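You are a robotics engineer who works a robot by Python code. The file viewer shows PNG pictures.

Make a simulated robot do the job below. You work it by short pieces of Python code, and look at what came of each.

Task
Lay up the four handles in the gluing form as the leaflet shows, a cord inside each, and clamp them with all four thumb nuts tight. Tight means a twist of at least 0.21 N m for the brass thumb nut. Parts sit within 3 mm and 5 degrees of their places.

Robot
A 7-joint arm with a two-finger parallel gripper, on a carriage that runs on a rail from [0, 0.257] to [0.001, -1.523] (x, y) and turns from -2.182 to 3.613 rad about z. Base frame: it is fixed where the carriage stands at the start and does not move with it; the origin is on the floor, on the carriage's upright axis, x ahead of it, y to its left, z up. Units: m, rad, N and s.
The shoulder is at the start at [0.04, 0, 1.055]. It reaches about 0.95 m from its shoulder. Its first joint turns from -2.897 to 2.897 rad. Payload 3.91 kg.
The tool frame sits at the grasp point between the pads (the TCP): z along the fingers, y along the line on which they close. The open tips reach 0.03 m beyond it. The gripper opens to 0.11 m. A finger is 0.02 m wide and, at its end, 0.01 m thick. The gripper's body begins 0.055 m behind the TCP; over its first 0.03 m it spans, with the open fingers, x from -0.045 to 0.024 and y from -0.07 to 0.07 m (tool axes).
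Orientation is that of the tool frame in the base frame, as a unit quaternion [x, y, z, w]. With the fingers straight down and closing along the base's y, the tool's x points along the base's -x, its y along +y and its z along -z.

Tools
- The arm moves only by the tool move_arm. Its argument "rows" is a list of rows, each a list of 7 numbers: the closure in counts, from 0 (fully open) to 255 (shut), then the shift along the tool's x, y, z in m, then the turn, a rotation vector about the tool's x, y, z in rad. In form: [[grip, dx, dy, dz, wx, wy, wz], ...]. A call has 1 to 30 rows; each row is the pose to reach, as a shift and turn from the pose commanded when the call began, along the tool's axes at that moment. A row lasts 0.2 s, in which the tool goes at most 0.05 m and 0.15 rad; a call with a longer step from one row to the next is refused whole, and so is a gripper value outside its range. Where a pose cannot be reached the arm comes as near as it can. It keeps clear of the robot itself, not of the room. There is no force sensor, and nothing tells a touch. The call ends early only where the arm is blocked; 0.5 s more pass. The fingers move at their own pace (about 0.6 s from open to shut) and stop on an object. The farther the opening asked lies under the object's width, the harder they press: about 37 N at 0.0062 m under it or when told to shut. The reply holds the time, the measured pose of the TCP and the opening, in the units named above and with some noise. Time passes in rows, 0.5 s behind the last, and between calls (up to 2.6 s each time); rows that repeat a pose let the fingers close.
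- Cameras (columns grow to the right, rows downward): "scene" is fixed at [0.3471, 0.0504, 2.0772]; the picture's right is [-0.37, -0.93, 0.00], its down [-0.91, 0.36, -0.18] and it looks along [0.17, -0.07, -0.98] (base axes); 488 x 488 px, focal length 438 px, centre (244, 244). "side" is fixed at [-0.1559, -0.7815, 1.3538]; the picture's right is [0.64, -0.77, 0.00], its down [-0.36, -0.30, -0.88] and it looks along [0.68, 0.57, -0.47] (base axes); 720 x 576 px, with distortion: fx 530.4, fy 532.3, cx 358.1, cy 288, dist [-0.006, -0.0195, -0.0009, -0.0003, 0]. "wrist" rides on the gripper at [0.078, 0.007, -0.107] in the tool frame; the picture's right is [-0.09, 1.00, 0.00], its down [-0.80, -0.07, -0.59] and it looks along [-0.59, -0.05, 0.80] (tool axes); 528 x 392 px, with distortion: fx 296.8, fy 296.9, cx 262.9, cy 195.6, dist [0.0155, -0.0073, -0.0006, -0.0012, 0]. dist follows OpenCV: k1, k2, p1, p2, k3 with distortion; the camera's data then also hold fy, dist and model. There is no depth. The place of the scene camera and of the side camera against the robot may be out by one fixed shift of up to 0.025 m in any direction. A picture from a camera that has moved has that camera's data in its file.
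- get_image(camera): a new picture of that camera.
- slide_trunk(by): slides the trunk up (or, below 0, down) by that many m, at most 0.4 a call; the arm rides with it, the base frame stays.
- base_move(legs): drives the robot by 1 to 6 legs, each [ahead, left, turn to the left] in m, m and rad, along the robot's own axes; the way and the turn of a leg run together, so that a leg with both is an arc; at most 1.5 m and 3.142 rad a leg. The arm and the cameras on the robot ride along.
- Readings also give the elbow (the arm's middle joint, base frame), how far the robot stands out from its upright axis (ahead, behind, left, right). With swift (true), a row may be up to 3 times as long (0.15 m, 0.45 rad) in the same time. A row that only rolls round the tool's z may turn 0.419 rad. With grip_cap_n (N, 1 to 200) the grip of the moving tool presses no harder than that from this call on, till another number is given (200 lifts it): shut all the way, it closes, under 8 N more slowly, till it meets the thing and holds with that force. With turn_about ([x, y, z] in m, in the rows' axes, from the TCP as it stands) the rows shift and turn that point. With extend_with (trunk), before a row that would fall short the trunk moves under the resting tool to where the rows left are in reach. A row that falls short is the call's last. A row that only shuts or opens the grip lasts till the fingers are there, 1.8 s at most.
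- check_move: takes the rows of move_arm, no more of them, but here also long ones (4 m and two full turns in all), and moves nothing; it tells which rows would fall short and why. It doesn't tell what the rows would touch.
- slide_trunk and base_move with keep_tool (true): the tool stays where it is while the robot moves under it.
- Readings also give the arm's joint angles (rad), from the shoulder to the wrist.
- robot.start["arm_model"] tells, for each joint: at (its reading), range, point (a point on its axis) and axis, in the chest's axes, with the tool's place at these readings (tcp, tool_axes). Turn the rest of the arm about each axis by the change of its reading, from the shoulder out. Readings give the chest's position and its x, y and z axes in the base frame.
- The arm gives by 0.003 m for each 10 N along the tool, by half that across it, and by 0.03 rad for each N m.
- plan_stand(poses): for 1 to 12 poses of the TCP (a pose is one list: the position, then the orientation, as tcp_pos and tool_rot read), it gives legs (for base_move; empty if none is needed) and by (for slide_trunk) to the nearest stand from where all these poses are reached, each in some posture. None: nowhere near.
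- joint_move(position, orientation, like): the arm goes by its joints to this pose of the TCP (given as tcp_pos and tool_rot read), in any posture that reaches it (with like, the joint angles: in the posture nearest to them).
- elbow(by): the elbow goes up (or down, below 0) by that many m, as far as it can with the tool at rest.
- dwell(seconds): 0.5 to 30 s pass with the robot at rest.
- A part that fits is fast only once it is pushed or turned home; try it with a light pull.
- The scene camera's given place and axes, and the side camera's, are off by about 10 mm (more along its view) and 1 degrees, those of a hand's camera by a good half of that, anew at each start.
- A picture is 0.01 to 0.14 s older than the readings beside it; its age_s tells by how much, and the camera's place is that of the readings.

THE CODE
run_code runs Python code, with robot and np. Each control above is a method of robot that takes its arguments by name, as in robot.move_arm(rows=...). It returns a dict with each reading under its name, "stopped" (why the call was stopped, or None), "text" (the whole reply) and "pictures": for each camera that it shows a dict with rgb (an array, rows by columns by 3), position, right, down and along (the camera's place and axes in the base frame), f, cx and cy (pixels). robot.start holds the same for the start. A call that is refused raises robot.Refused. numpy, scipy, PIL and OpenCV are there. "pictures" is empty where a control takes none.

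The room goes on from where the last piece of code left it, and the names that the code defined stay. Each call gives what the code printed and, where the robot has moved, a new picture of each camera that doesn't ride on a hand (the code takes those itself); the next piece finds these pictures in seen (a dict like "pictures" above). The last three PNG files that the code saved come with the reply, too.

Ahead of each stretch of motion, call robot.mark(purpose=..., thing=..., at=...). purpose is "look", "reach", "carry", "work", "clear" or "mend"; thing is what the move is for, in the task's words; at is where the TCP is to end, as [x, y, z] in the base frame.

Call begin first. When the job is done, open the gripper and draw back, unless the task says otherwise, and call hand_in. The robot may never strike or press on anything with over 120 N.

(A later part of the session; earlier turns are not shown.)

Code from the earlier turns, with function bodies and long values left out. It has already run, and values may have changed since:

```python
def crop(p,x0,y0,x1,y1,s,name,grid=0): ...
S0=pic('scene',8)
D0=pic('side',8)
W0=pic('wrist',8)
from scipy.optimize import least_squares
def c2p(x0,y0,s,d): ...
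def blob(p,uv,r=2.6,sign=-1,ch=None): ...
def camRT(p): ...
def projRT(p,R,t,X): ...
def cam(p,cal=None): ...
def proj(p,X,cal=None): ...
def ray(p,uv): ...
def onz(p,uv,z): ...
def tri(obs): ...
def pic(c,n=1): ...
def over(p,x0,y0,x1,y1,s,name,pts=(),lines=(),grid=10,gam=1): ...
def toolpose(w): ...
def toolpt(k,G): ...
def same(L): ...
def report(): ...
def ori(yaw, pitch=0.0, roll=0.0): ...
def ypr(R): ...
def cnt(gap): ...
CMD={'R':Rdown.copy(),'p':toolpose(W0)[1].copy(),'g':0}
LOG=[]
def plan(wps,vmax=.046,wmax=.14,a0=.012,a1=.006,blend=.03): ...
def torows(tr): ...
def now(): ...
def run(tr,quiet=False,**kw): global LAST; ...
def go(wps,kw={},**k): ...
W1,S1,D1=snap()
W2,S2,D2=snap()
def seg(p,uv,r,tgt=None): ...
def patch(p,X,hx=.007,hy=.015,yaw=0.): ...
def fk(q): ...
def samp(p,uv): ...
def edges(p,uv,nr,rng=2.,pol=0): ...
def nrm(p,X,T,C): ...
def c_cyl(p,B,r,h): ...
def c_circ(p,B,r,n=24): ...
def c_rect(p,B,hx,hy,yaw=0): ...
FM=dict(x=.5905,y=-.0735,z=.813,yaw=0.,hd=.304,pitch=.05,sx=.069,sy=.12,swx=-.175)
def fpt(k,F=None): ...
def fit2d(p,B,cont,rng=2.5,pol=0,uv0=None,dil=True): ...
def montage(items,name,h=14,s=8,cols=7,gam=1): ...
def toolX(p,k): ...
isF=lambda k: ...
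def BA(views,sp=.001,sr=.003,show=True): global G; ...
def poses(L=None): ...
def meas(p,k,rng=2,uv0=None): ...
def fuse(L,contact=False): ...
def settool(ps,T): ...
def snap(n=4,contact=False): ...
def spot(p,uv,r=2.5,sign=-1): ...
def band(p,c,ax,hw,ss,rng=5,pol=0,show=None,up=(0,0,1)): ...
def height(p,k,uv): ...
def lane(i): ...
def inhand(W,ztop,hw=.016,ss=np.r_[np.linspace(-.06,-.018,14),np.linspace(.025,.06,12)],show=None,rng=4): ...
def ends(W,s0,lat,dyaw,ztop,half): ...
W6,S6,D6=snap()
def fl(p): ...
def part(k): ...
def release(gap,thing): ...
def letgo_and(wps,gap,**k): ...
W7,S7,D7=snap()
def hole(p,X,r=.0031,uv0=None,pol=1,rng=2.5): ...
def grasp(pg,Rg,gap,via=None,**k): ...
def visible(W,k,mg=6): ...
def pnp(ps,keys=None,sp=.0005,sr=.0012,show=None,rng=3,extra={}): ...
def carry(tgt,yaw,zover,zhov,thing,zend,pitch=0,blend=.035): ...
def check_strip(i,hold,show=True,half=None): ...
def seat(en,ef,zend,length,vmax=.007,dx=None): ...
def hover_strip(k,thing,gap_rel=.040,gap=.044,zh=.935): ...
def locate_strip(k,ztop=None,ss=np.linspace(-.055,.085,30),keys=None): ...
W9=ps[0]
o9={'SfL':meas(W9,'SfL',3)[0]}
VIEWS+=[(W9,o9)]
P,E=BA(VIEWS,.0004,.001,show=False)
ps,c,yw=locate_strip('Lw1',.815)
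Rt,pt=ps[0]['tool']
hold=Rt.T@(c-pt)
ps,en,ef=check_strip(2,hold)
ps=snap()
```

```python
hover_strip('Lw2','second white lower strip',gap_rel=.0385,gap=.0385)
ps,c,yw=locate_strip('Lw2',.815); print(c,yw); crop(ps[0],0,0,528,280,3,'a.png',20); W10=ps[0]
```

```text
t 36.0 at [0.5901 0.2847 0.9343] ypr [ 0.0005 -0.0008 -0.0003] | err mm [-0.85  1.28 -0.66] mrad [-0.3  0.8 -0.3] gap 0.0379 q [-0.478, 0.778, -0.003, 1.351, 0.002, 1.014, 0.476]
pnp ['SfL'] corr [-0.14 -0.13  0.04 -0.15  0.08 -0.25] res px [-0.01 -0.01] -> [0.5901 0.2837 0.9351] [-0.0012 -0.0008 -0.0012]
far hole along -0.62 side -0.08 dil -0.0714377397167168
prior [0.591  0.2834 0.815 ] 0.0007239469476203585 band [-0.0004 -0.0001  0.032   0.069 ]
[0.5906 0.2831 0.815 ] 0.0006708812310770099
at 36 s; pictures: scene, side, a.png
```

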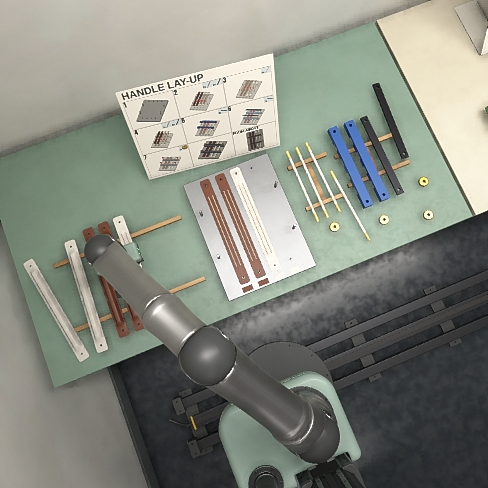

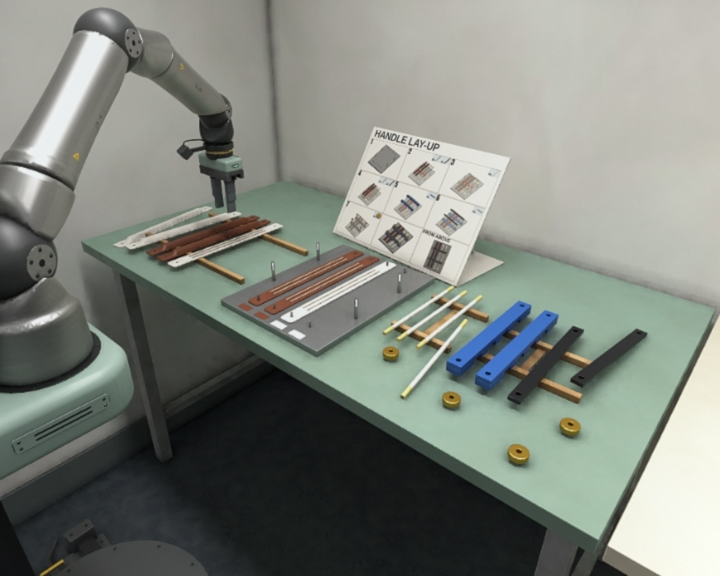

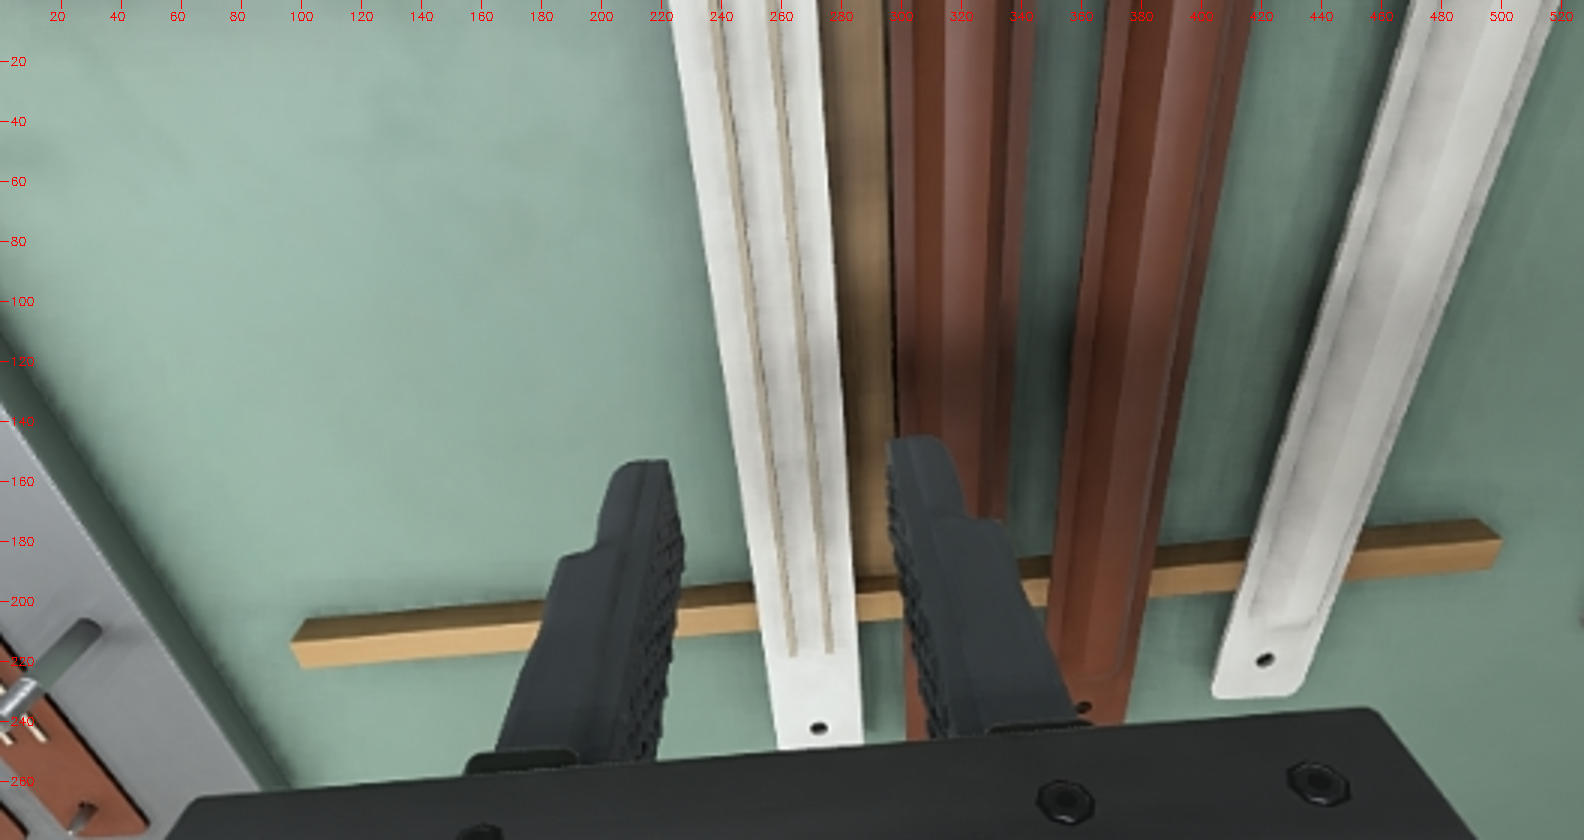

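```python
o10={'SfL':meas(W10,'SfL',3)[0]}
for k in ('Lw2f','Ub2f','Uw1f'): o10[k]=hole(W10,P[k])[0]; print(k,o10[k]-proj(W10,P[k])[0])
grasp([c[0]+.0002,c[1]-.0002,.8417],ori(yw),.027); poses()
ps=snap(); pnp(ps); Rt,pt=ps[0]['tool']; hold=Rt.T@(c-pt); print('hold',hold,inhand(ps[0],hold[2]))
crop(ps[0],0,0,528,280,2,'a.png',20); W11=ps[0]
```

```text
Lw2f [-0.4243 -0.0555]
Ub2f [-0.0783 -0.3219]
Uw1f [-0.5736 -0.2976]
t 38.3 at [0.5906 0.2848 0.8411] ypr [ 0.0011 -0.0027  0.0009] | err mm [-0.17  1.91 -0.61] mrad [0.9 2.7 0.4] gap 0.0307 q [-0.476, 0.915, -0.003, 1.379, 0.003, 0.848, 0.473]
cmd [0.5908 0.2829 0.8417] [ 0.0007 -0.      0.    ] 
 cam [0.5906 0.2848 0.8411] [ 0.0011 -0.0027  0.0009] 
 fk  [0.5908 0.2826 0.8418] [-0.0008 -0.0003 -0.0003] 
 rd  [0.5903 0.283  0.8415] [-0.002 -0.     0.   ]
no marks [0.5907 0.283  0.8417] [-0.0007 -0.0006 -0.    ]
hold [0.0001 0.0001 0.0267] [0.     0.0017 0.0319 0.1035]
at 38 s; pictures: scene, side, a.png
```

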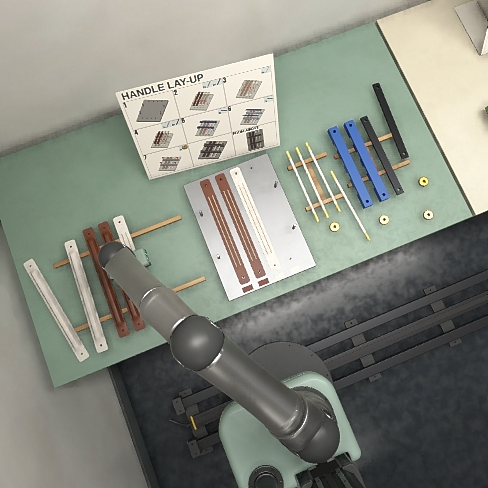

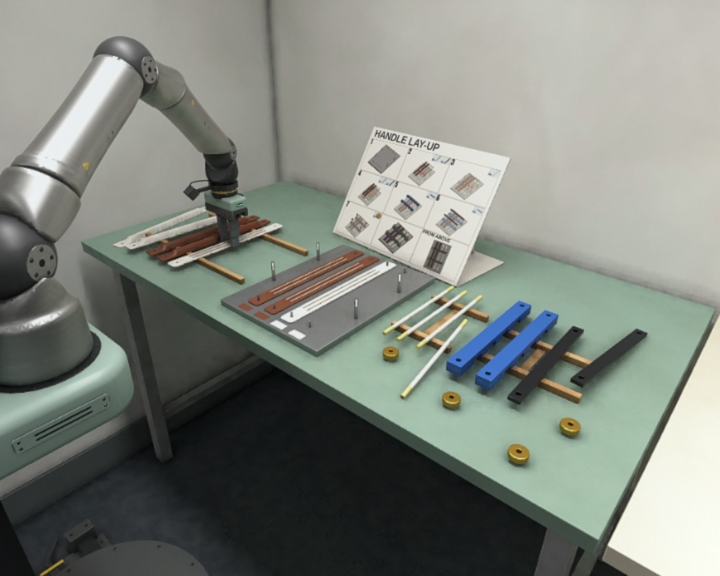

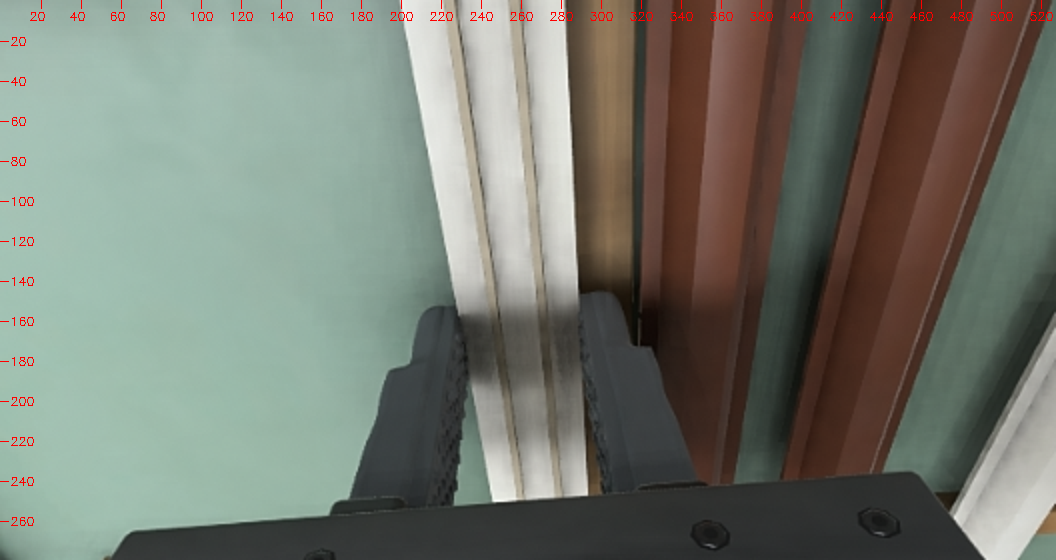

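```python
carry(lane(3)+[hold[0]-.0003,0,0],FM['yaw']+.001,.925,.8635,'second white lower strip',.843); poses()
ps,en,ef=check_strip(3,hold)
```

```text
t 42.4 at [ 0.6016 -0.1462  0.8634] ypr [0.0001 0.0002 0.0003] | err mm [ 0.31  1.65 -0.09] mrad [ 0.3 -0.2 -2.2] gap 0.0307 q [0.239, 0.792, -0.028, 1.557, 0.028, 0.792, -0.276]
cmd [ 0.6013 -0.1478  0.8635] [ 0.0023 -0.      0.    ] 
 cam [ 0.6016 -0.1462  0.8634] [0.0001 0.0002 0.0003] 
 fk  [ 0.6009 -0.1481  0.8643] [-0.0023  0.0009 -0.0003] 
 rd  [ 0.6009 -0.1472  0.8636] [-0.002 -0.     0.   ]
miss SfR
pnp ['SnR'] corr [-0.01  0.17 -0.05  0.06 -0.02 -0.07] res px [ 0.01 -0.  ] -> [ 0.6011 -0.1476  0.8638] [-0.0017  0.0006 -0.0001]
in hand [0.     0.0015 0.0319 0.1028] hole-pin mm [-0.5056  0.493  23.9839] [-0.5051  0.0461 24.1684]
side seen-predicted px [0.6 0.1]
side seen-predicted px [-0.1  0. ]
scene seen-predicted px [ 0.  -1.2]
at 42 s; pictures: scene, side, m.png
```

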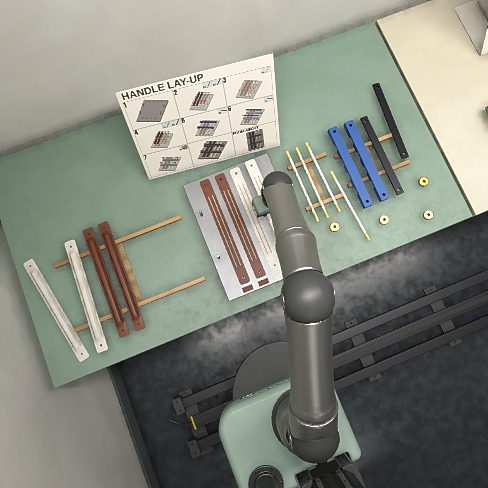

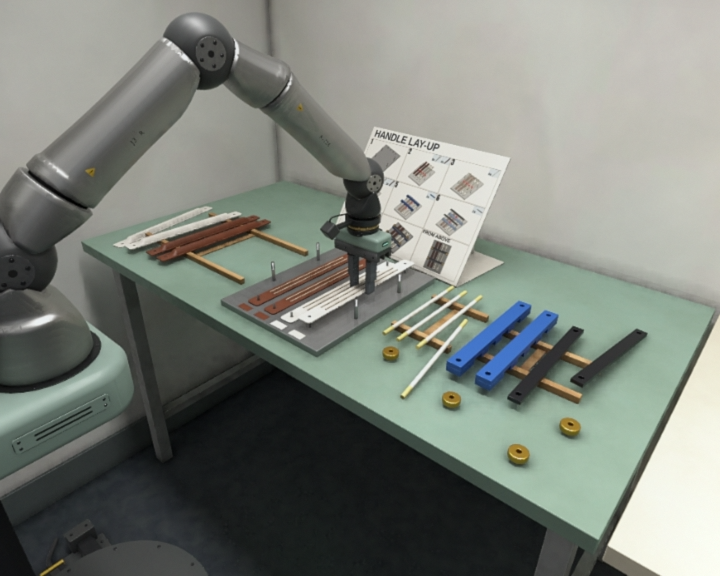

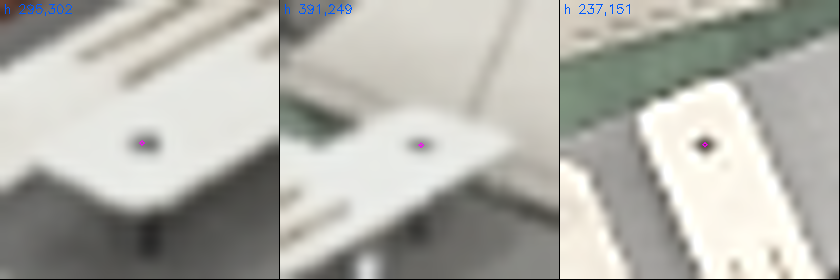

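```python
seat(en,ef,.8430,FM['hd'],dx=[-.0003,0,0])
ps=snap(); print(inhand(ps[0],hold[2])); crop(ps[2],230,220,430,360,7,'b.png',10)
# centres of the cords' yellow end wraps
def yel(p,uv,r):
    im=p['rgb'].astype(float); u,v=uv
    for it in range(3):
        R=int(r+1); Y,X=np.mgrid[int(v)-R:int(v)+R+2,int(u)-R:int(u)+R+2]; A=im[np.clip(Y,0,im.shape[0]-1),np.clip(X,0,im.shape[1]-1)]
        y=A[...,0]-A[...,2]; w=np.clip(y/y.max()-.25,0,.5)*(np.hypot(X-u,Y-v)<r)*(A[...,1]>.9*A[...,0]); u=(w*X).sum()/w.sum(); v=(w*Y).sum()/w.sum()
    return np.array([u,v])
cS=c2p(275,75,8,dict(C1f=(108,638),C1n=(332,1140),C2f=(186,608),C2n=(411,1112),C3f=(266,568),C3n=(503,1064),C4f=(465,796),C4n=(741,1295)))
cD=c2p(360,270,5,dict(C1f=(450,96),C1n=(140,302),C2f=(516,119),C2n=(211,334),C3f=(593,142),C3n=(308,368),C4f=(518,266),C4n=(232,612)))
cW0=c2p(140,115,6.5,dict(C1n=(1346,492),C2n=(1233,500),C3n=(1095,521),C4n=(900,168),C4f=(1016,793)))
cW1=c2p(0,0,3,dict(C1n=(554,385),C2n=(479,372),C3n=(381,360),C4f=(330,552),C3f=(413,720)))
cW2=c2p(0,0,3,dict(C1f=(126,535),C2f=(28,492)))
CO={}
for k in cS:
    obs=[(p,yel(p,o[k],r)) for p,o,r in((S0,cS,6),(D0,cD,8),(W0,cW0,9),(W1,cW1,13),(W2,cW2,13)) if k in o]
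    X=tri(obs); CO[k]=least_squares(lambda X:np.concatenate([proj(p,X)[0]-uv for p,uv in obs]),X,x_scale=1e-3).x
    print(k,CO[k],[np.round(proj(p,CO[k])[0]-uv,1) for p,uv in obs])
P.update(CO)
for i in '1234': print(i,part('C'+i),np.linalg.norm(P[f'C{i}f']-P[f'C{i}n']))
```

```text
trim [ 0.51 -0.27] 1.5
t 43.7 at [ 0.6008 -0.1476  0.8455] ypr [-0.     -0.0017 -0.0011] | err mm [-0.69  0.46  2.48] mrad [-1.1  1.7 -3.8] gap 0.0307 q [0.239, 0.827, -0.026, 1.553, 0.028, 0.761, -0.276]
[0.     0.0016 0.0319 0.0933]
C1f [ 0.7506 -0.2695  0.8171] [array([-0.3, -0.6]), array([-0.6,  0.3]), array([-0.2, -0.1])]
C1n [ 0.5349 -0.2701  0.8169] [array([0.1, 0.1]), array([-0.6,  0.5]), array([0.1, 0.1]), array([-0.4,  0.4])]
C2f [ 0.7506 -0.3015  0.8167] [array([-0.4, -0.5]), array([-0.4,  0.1]), array([-0.1, -0.1])]
C2n [ 0.5347 -0.302   0.8169] [array([-0.1, -0. ]), array([-0.4,  0.4]), array([0.2, 0.2]), array([-0.3,  0.2])]
C3f [ 0.7537 -0.3366  0.8174] [array([-0.2, -0.5]), array([-0.5,  0.1]), array([-0.3, -0.1])]
C3n [ 0.5383 -0.3424  0.8171] [array([-0.1, -0. ]), array([-0.4,  0.3]), array([ 0.1, -0.2]), array([-0.3,  0.4])]
C4f [ 0.6383 -0.3687  0.8241] [array([-0.3, -0.4]), array([-0.6,  0.3]), array([-0.1, -0.1]), array([-0.3,  0.2])]
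C4n [ 0.4257 -0.3924  0.8044] [array([-0.1, -0.2]), array([-0.3,  0. ]), array([-0.2,  0.1])]
1 (array([ 0.6427, -0.2698,  0.817 ]), np.float64(0.003043913769731442), np.float64(0.0007285022371052579)) 0.21577769533062463
2 (array([ 0.6426, -0.3017,  0.8168]), np.float64(0.0022132299146468077), np.float64(-0.0006253222833743278)) 0.2159412357107374
3 (array([ 0.646 , -0.3395,  0.8173]), np.float64(0.026890521027751968), np.float64(0.001385553746155144)) 0.21552868685963122
4 (array([ 0.532 , -0.3806,  0.8143]), np.float64(0.11094166266631425), np.float64(0.09194326175710266)) 0.2148479087360014
at 44 s; pictures: scene, side, b.png
```

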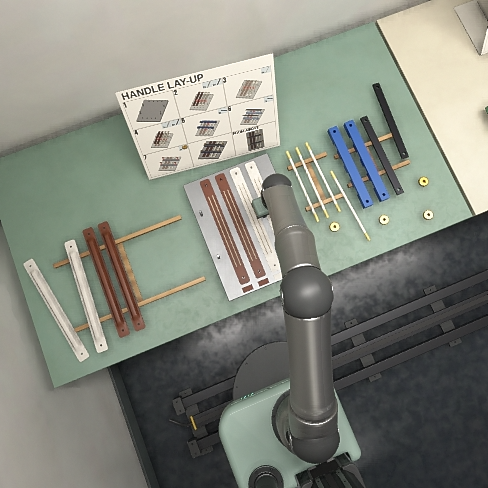

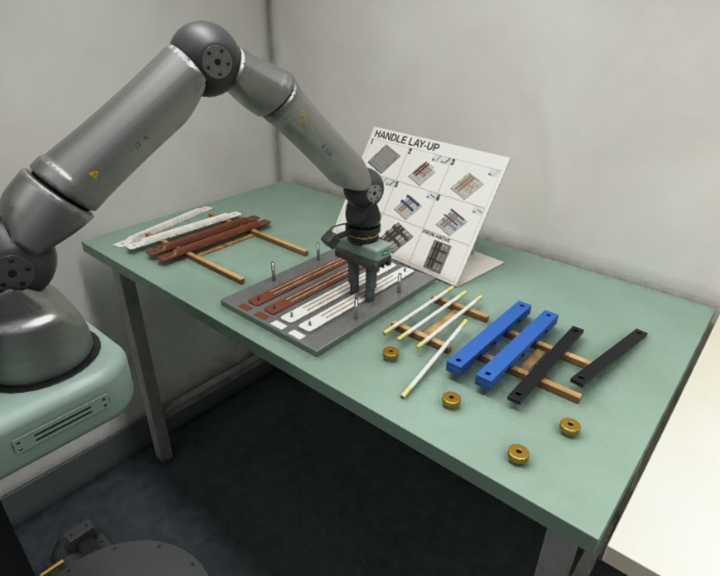

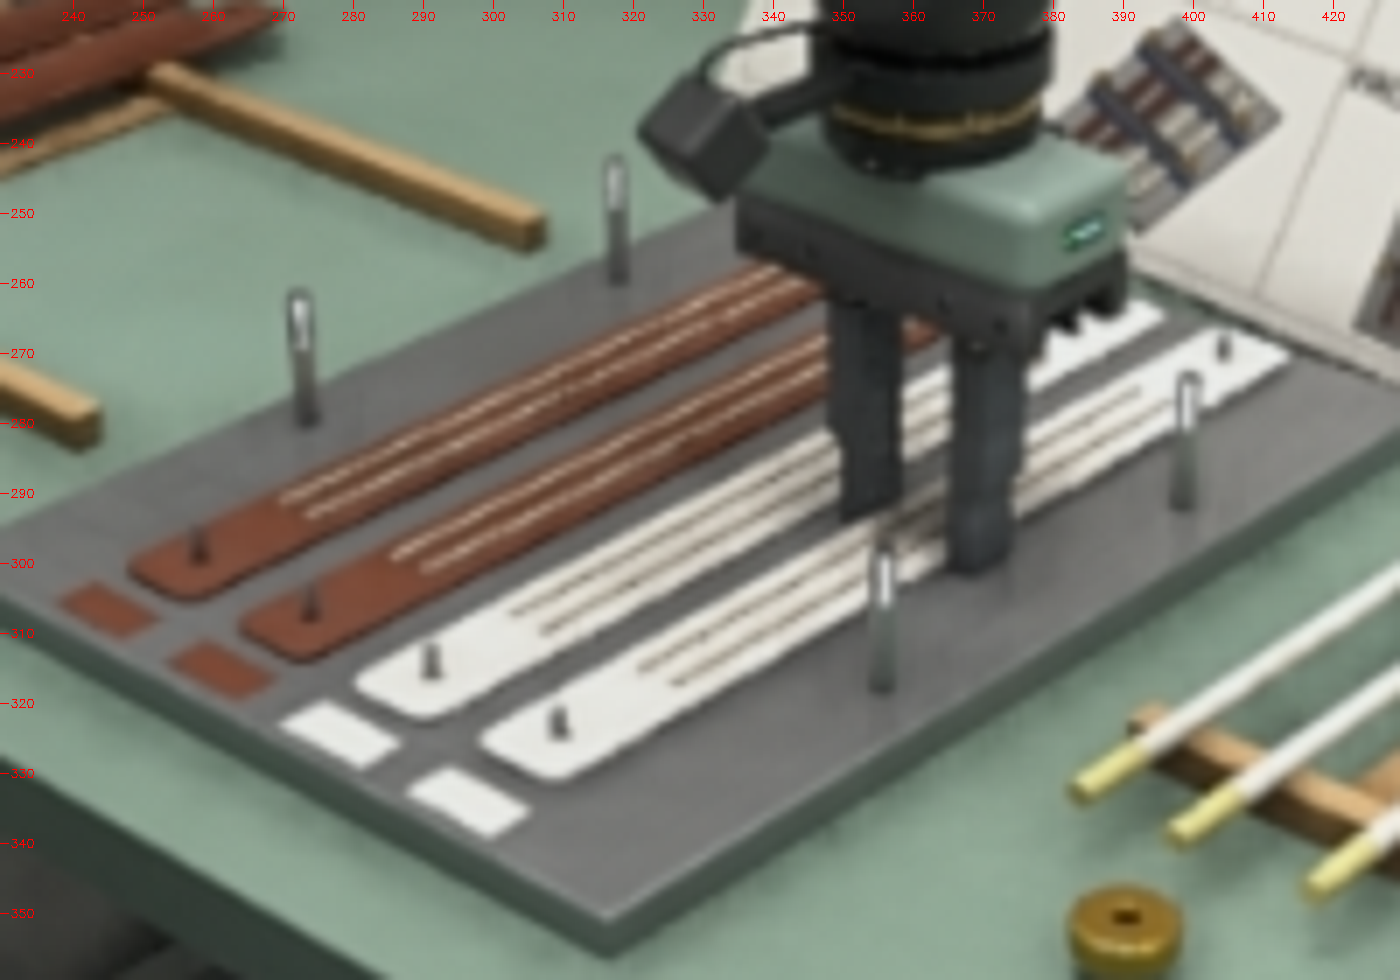

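```python
import matplotlib; matplotlib.use('Agg'); import matplotlib.pyplot as plt
def profile(p,c,ax,s0,s1,w=.022):
    ax=np.array(ax,float)/np.linalg.norm(ax); sd=np.cross([0,0,1.],ax); sd/=np.linalg.norm(sd); t=np.arange(-w,w,.0001); ss=np.linspace(s0,s1,15)
    X=c+t[:,None,None]*sd+ss[None,:,None]*ax; uv=proj(p,X.reshape(-1,3)).reshape(len(t),len(ss),2); return t*1e3,samp(p,uv).mean(1)
fig,a=plt.subplots(4,1,figsize=(12,12))
Rt,pt=W6['tool']; t,v=profile(W6,pt+Rt@[0,0,.0288],-Rt[:,0],-.06,-.03); a[0].plot(t,v); a[0].set_title('from above')
t,v=profile(W7,lane(1)+[0,0,.003],[1,FM['yaw'],0],.03,.07); a[1].plot(t,v); print('W7 cam',cam(W7)[1],lane(1))
t,v=profile(W9,lane(0)+[0,0,.003],[1,FM['yaw'],0],.03,.07); a[2].plot(t,v); print('W9 cam',cam(W9)[1],lane(0))
t,v=profile(W2,part('C1')[0]-[0,0,.001],P['C1f']-P['C1n'],-.03,.03); a[3].plot(t,v); print('W2 cam',cam(W2)[1])
for x in a: x.grid(); x.set_xticks(range(-22,23,2))
plt.tight_layout(); plt.savefig('a.png',dpi=90)
```

```text
Traceback (most recent call last):
  File "code39", line 2, in <module>
    import matplotlib; matplotlib.use('Agg'); import matplotlib.pyplot as plt
    ^^^^^^^^^^^^^^^^^
ModuleNotFoundError: No module named 'matplotlib'
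at 44 s; pictures: none, as the robot has not moved
```

```python
from scipy.signal import find_peaks
def profile(p,c,ax,s0,s1,w=.022,th=8):
    ax=np.array(ax,float)/np.linalg.norm(ax); sd=np.cross([0,0,1.],ax); sd/=np.linalg.norm(sd); t=np.arange(-w,w,.00005); ss=np.linspace(s0,s1,15)
    X=c+t[:,None,None]*sd+ss[None,:,None]*ax; uv=proj(p,X.reshape(-1,3)).reshape(len(t),len(ss),2); v=samp(p,uv).mean(1)
    D=v[10:]-v[:-10]; g=np.linalg.norm(D,axis=1); i,_=find_peaks(g,height=th,prominence=th/2)
    return [(round(float(t[j+5]*1e3),2),int(np.sign(D[j].sum())*g[j])) for j in i]
Rt,pt=W6['tool']; print(profile(W6,pt+Rt@[0,0,.0288],-Rt[:,0],-.06,-.03),cam(W6)[1]-pt-Rt@[0,0,.0288])
print(profile(W7,lane(1)+[0,0,.003],[1,FM['yaw'],0],.03,.07),cam(W7)[1]-lane(1))
print(profile(W9,lane(0)+[0,0,.003],[1,FM['yaw'],0],.03,.07),cam(W9)[1]-lane(0))
print(profile(W2,part('C1')[0]-[0,0,.001],P['C1f']-P['C1n'],-.03,.03),cam(W2)[1]-part('C1')[0])
print(profile(W1,part('C3')[0]-[0,0,.001],P['C3f']-P['C3n'],-.03,.03),cam(W1)[1]-part('C3')[0])
print(profile(W0,part('C2')[0]-[0,0,.001],P['C2f']-P['C2n'],-.06,-.02,th=4),cam(W0)[1]-part('C2')[0])
print(profile(W0,part('C3')[0]-[0,0,.001],P['C3f']-P['C3n'],-.06,-.02,th=4),cam(W0)[1]-part('C3')[0])
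print(profile(W0,part('C4')[0]-[0,0,.001],P['C4f']-P['C4n'],-.06,.02,th=4),cam(W0)[1]-part('C4')[0])
crop(W9,0,180,130,280,10,'a.png',10)
```

```text
[(-16.6, 13), (-15.85, -136), (-8.25, -14), (-7.45, 130), (-6.65, -14), (-6.05, 13), (-5.2, -161), (-4.45, 29), (4.35, -14), (5.15, 134), (5.95, -13), (6.55, 12), (7.4, -144), (8.25, 17), (16.1, 98), (17.9, 13)] [-0.083   0.0068  0.1407]
[(-15.65, -33), (-10.45, -10), (-8.85, 85), (-6.4, -117), (-4.75, 37), (2.1, -9), (3.75, 86), (6.2, -117), (7.75, 40), (14.8, 8), (16.3, -73), (18.1, 85)] [-0.11    0.2014  0.2338]
[(-15.85, -28), (-10.8, -9), (-9.3, 90), (-6.8, -126), (-5.2, 42), (1.75, -9), (3.3, 89), (5.75, -127), (7.3, 44), (16.05, -72), (17.95, 89)] [-0.0706  0.2213  0.2339]
[(-3.9, 75), (3.75, -71)] [-0.1742  0.0966  0.28  ]
[(-4.3, 38), (3.25, -52), (18.55, 17)] [-0.2882  0.1321  0.3645]
[(-14.1, 6), (-11.35, -32), (-3.5, 45), (4.25, -25), (7.5, 4)] [-0.4456 -0.1037  0.4541]
[(-6.95, -6), (-3.35, 42), (-0.55, -5), (3.9, -35), (7.85, 5), (10.85, -19), (13.35, 38), (15.8, -10)] [-0.449  -0.0659  0.4537]
[(-6.45, -5), (-3.45, 40), (3.9, -36), (6.9, 5)] [-0.335  -0.0249  0.4567]
at 44 s; pictures: a.png
```

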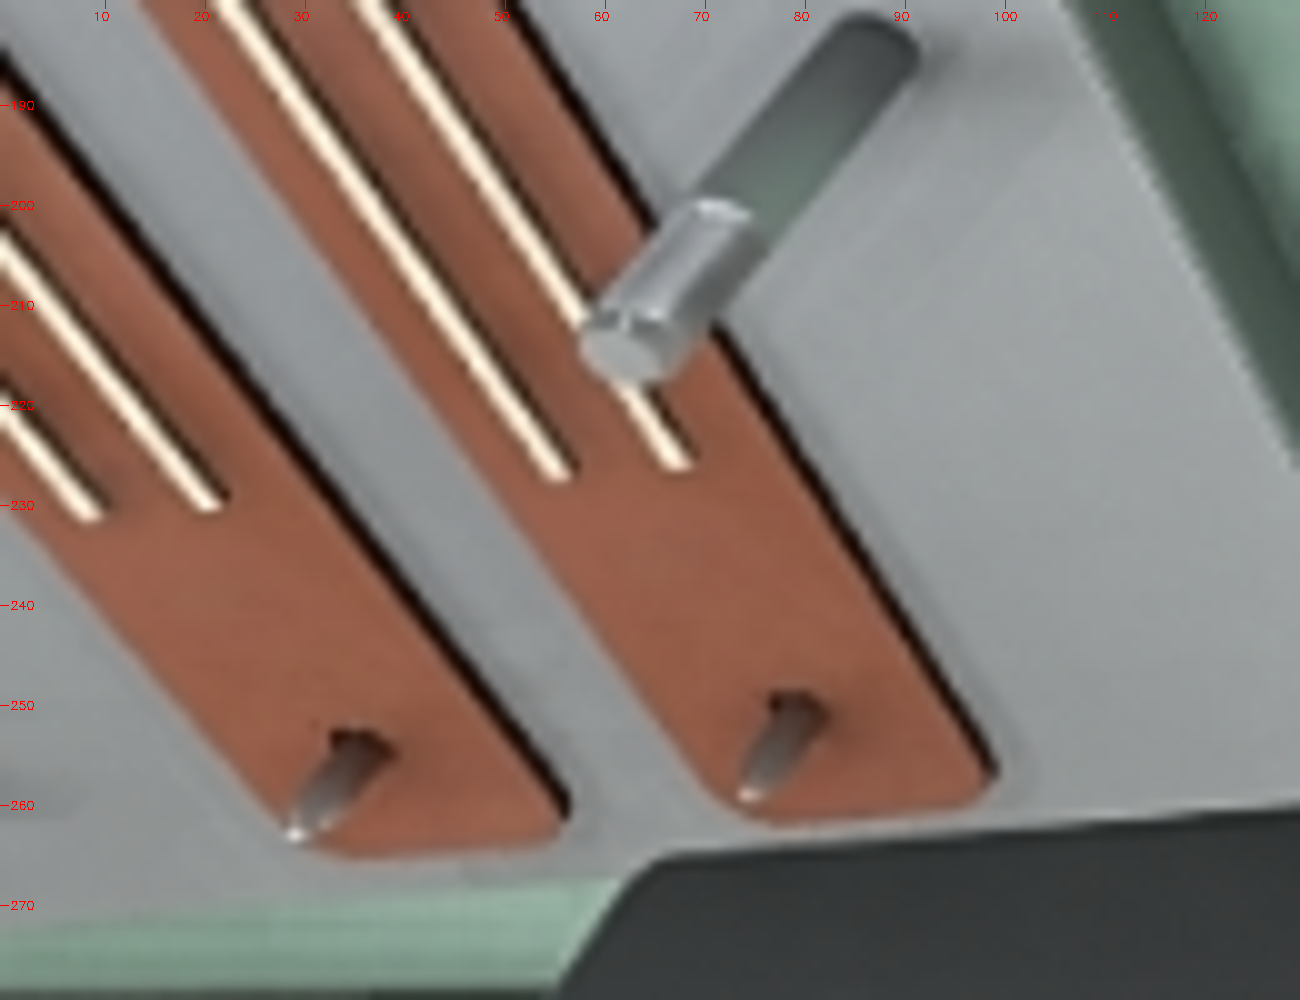

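```python
ZC=.0285
def fetch(pg,Rg,gap_rel,gap_open,gap_grip,thing,zover=.915,blend=.04):
    robot.mark(purpose='reach',thing=thing,at=fl(pg)); pg=np.array(pg,float)
    g=cnt(gap_open); up=-Rg[:,2]; via=pg+up*(zover-pg[2])/up[2]
    tr=[(CMD['p'].copy(),CMD['R'],cnt(gap_rel))]+plan([([*CMD['p'][:2],zover],CMD['R'],cnt(gap_rel)),(via,Rg,g),(pg,Rg,g)],blend=blend)
    tr+=[(pg,Rg,g),(pg,Rg,cnt(gap_grip))]; run(tr)
c,yw,_=part('C1'); c[2]=.8161
fetch([c[0],c[1],c[2]+ZC-.0003],ori(yw),.039,.020,.003,'first cord'); poses()
ps=snap(); pnp(ps); Rt,pt=ps[0]['tool']; hold=Rt.T@(c-pt); print('hold',hold,inhand(ps[0],hold[2],.0038))
crop(ps[0],0,0,528,280,2,'a.png',20); crop(ps[2],360,230,520,380,6,'b.png',10)
```

```text
t 47.3 at [ 0.6426 -0.2696  0.8429] ypr [0.0044 0.0008 0.0011] | err mm [-0.13  0.17 -1.44] mrad [ 1.1 -0.8  1.4] gap 0.0067 q [0.408, 1.016, -0.026, 1.161, 0.028, 0.965, -0.442]
cmd [ 0.6427 -0.2698  0.8443] [ 0.003 -0.     0.   ] 
 cam [ 0.6426 -0.2696  0.8429] [0.0044 0.0008 0.0011] 
 fk  [ 0.6425 -0.2702  0.8441] [0.0044 0.0003 0.0008] 
 rd  [ 0.6417 -0.271   0.8451] [ 0.004 -0.002  0.   ]
pnp ['SfR'] corr [ 0.45 -0.11  0.23  0.07 -0.09 -0.17] res px [-0.    0.02] -> [ 0.6429 -0.2703  0.8444] [0.0041 0.     0.0007]
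hold [0.0001 0.0004 0.0283] [-0.0002 -0.0028  0.0074  0.1009]
at 47 s; pictures: scene, side, a.png, b.png
```

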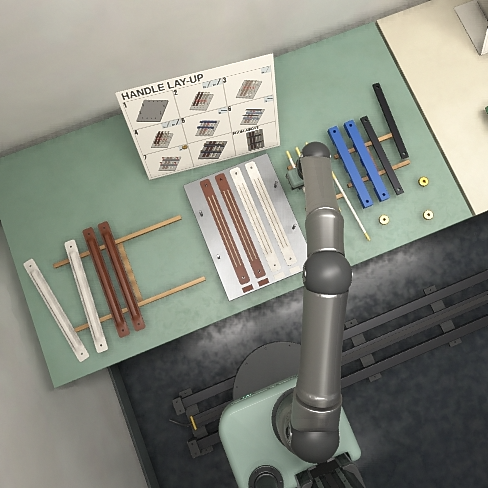

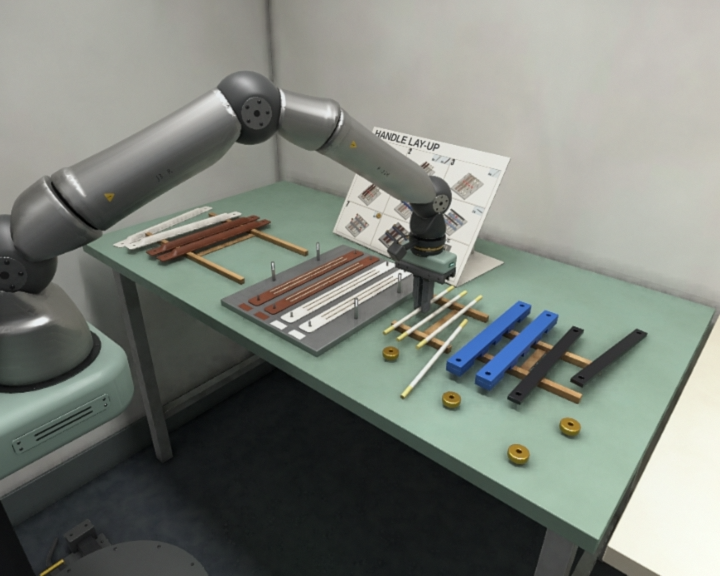

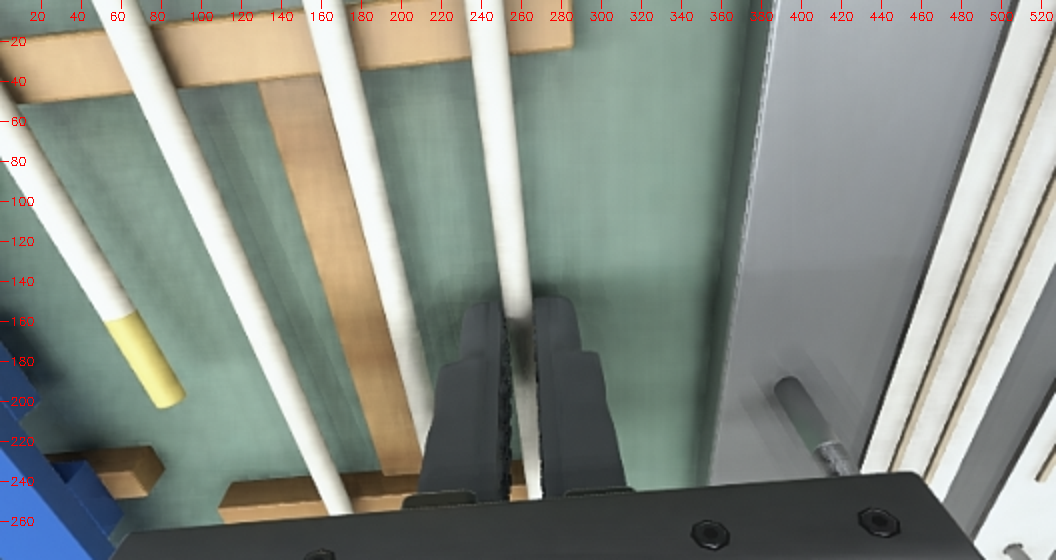

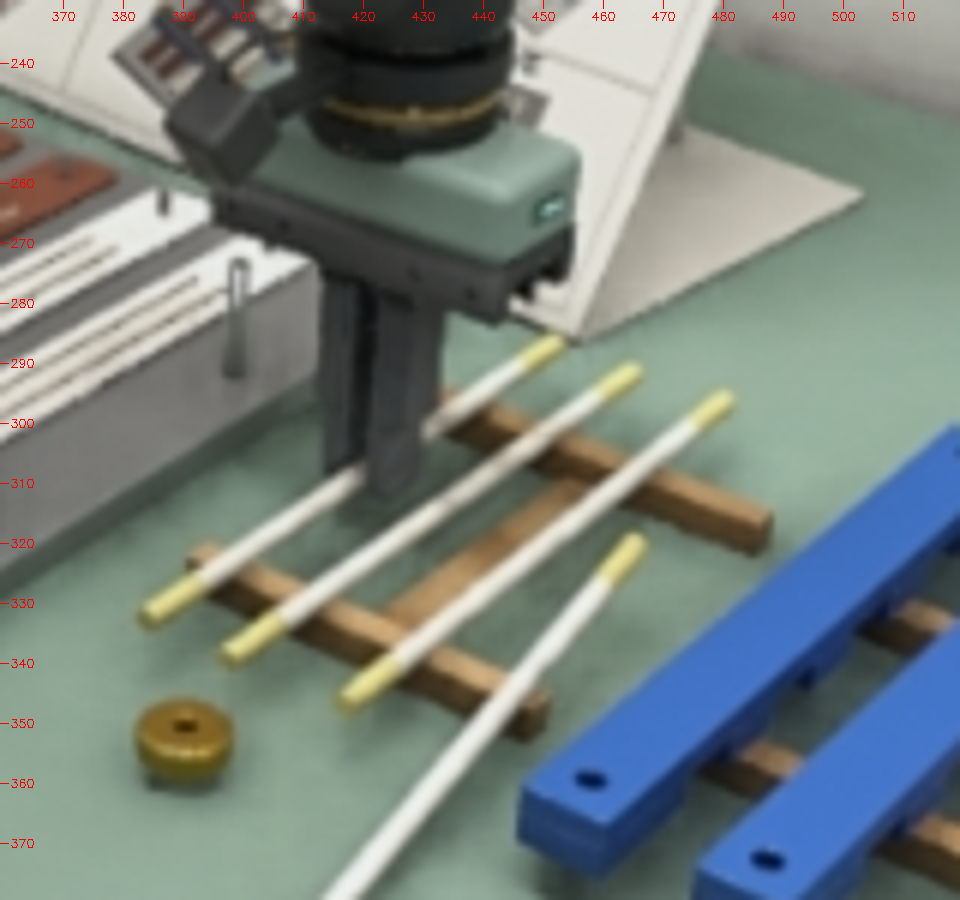

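```python
def check_cord(i,hold):
    ps=snap(); pnp(ps); W,S,D=ps
    r=inhand(W,hold[2],.0038,ss=np.linspace(-.062,-.015,20),rng=3); hn,hf=ends(W,-hold[0],r[0],r[1],hold[2],.108)
    ax=np.array([np.cos(FM['yaw']),np.sin(FM['yaw']),0]); en=hn-(lane(i)-.108*ax); ef=hf-(lane(i)+.108*ax)
    print('in hand',r,'ends off mm',en*1e3,ef*1e3)
    crop(W,130,0,400,270,3,'a.png',20); over(D,230,210,430,345,7,'b.png',proj(D,[hn,hf]))
    return ps,en,ef
carry(lane(0)+[hold[0]-.0003,0,0],FM['yaw'],.915,.8497,'first cord',.8497); poses()
ps,en,ef=check_cord(0,hold)
```

```text
t 50.5 at [0.602  0.0041 0.8479] ypr [ 0.0048 -0.0001 -0.0001] | err mm [ 0.88  1.78 -1.81] mrad [-0.1  0.1  3.5] gap 0.0067 q [-0.016, 0.778, -0.014, 1.637, 0.016, 0.724, -0.01]
cmd [0.6011 0.0023 0.8497] [ 0.0013 -0.      0.    ] 
 cam [0.602  0.0041 0.8479] [ 0.0048 -0.0001 -0.0001] 
 fk  [0.6016 0.0035 0.8502] [0.0041 0.0027 0.0008] 
 rd  [0.6002 0.003  0.8511] [ 0.004 -0.002  0.   ]
no marks [0.6013 0.0032 0.85  ] [0.004  0.0012 0.0004]
in hand [-0.0002 -0.0012  0.0074  0.1062] ends off mm [-0.0892  0.4881  8.4531] [-0.0899  0.8057  8.7142]
at 50 s; pictures: scene, side, a.png, b.png
```

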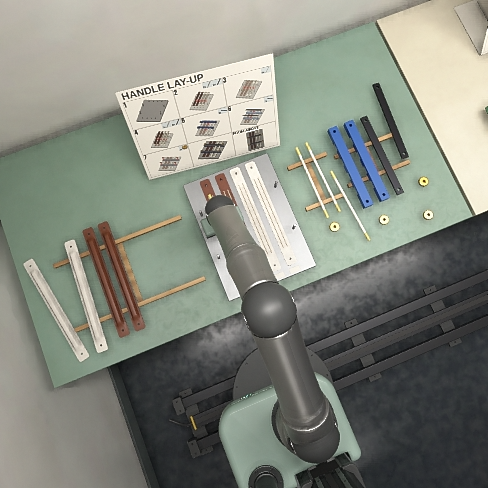

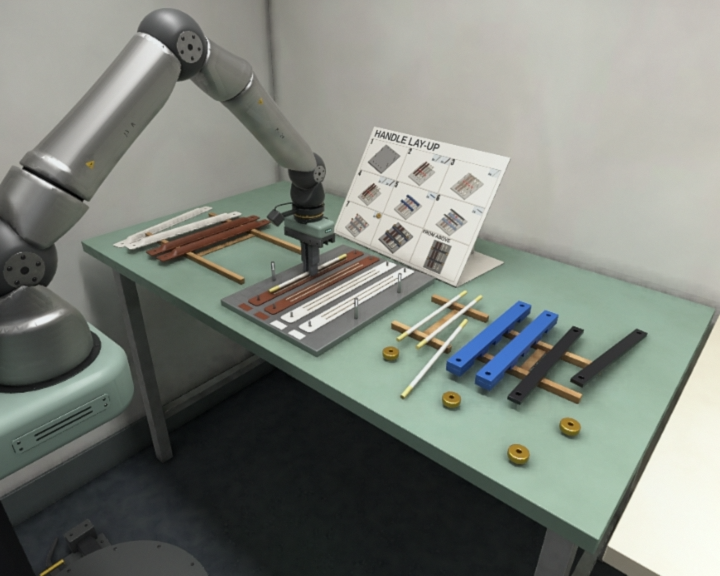

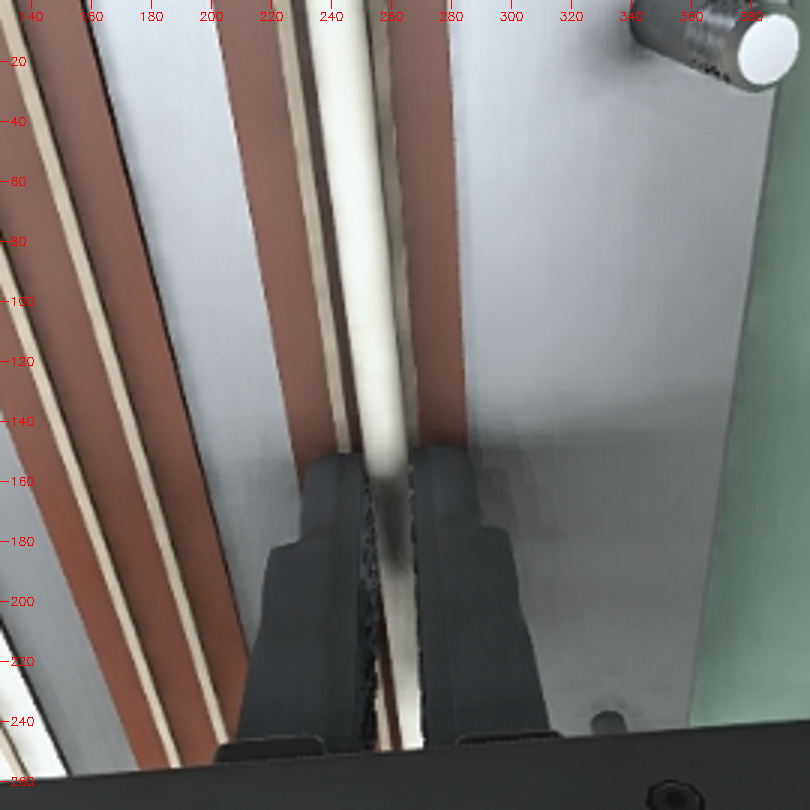

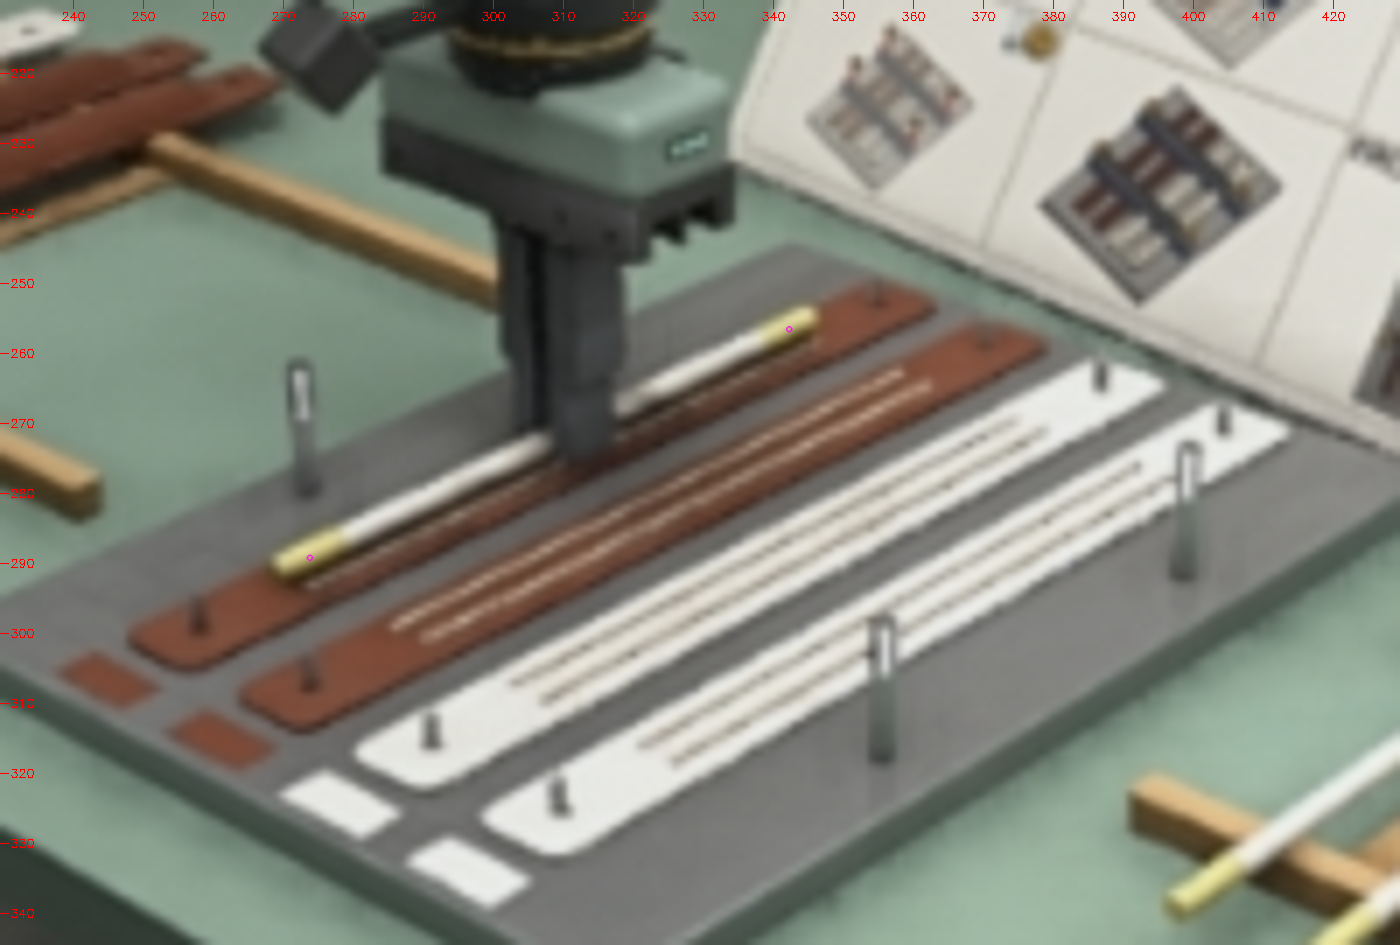

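```python
c,yw,_=part('C2'); c[2]=.8161
fetch([c[0],c[1],c[2]+ZC-.0002],ori(yw),.016,.020,.003,'second cord')
ps=snap(); pnp(ps); Rt,pt=ps[0]['tool']; hold=Rt.T@(c-pt); print('hold',hold,inhand(ps[0],hold[2],.0038,ss=np.linspace(-.062,-.015,20)))
def cord_off(S,D,i):
    out=[]
    ax=np.array([np.cos(FM['yaw']),np.sin(FM['yaw']),0])
    for s in(-.108,.108):
        X=lane(i)+s*ax+[0,0,.0075]
        out.append([np.round((onz(p,yel(p,proj(p,X)[0],r),X[2])-X)[:2]*1e3,1) for p,r in((S,6),(D,7))])
    return out
print(cord_off(ps[1],ps[2],0))
crop(ps[1],185,160,300,300,8,'a.png',10); crop(ps[2],230,210,430,345,7,'b.png',10)
```

```text
t 54.7 at [ 0.6425 -0.302   0.8433] ypr [0.0046 0.0003 0.0016] | err mm [-0.17 -0.25 -1.09] mrad [ 1.6 -0.3  2.4] gap 0.0066 q [0.454, 1.054, -0.023, 1.08, 0.024, 1.007, -0.482]
pnp ['SfR'] corr [ 0.11 -0.18 -0.03 -0.05 -0.01 -0.1 ] res px [-0.01  0.  ] -> [ 0.6424 -0.3022  0.8445] [0.0038 0.0006 0.0001]
hold [-0.0002  0.0004  0.0284] [-0.0001 -0.0023  0.0076  0.0783]
[[array([0.9, 0.3]), array([3.6, 2.5])], [array([-3.8,  0.2]), array([-0.7,  2.4])]]
at 55 s; pictures: scene, side, a.png, b.png
```

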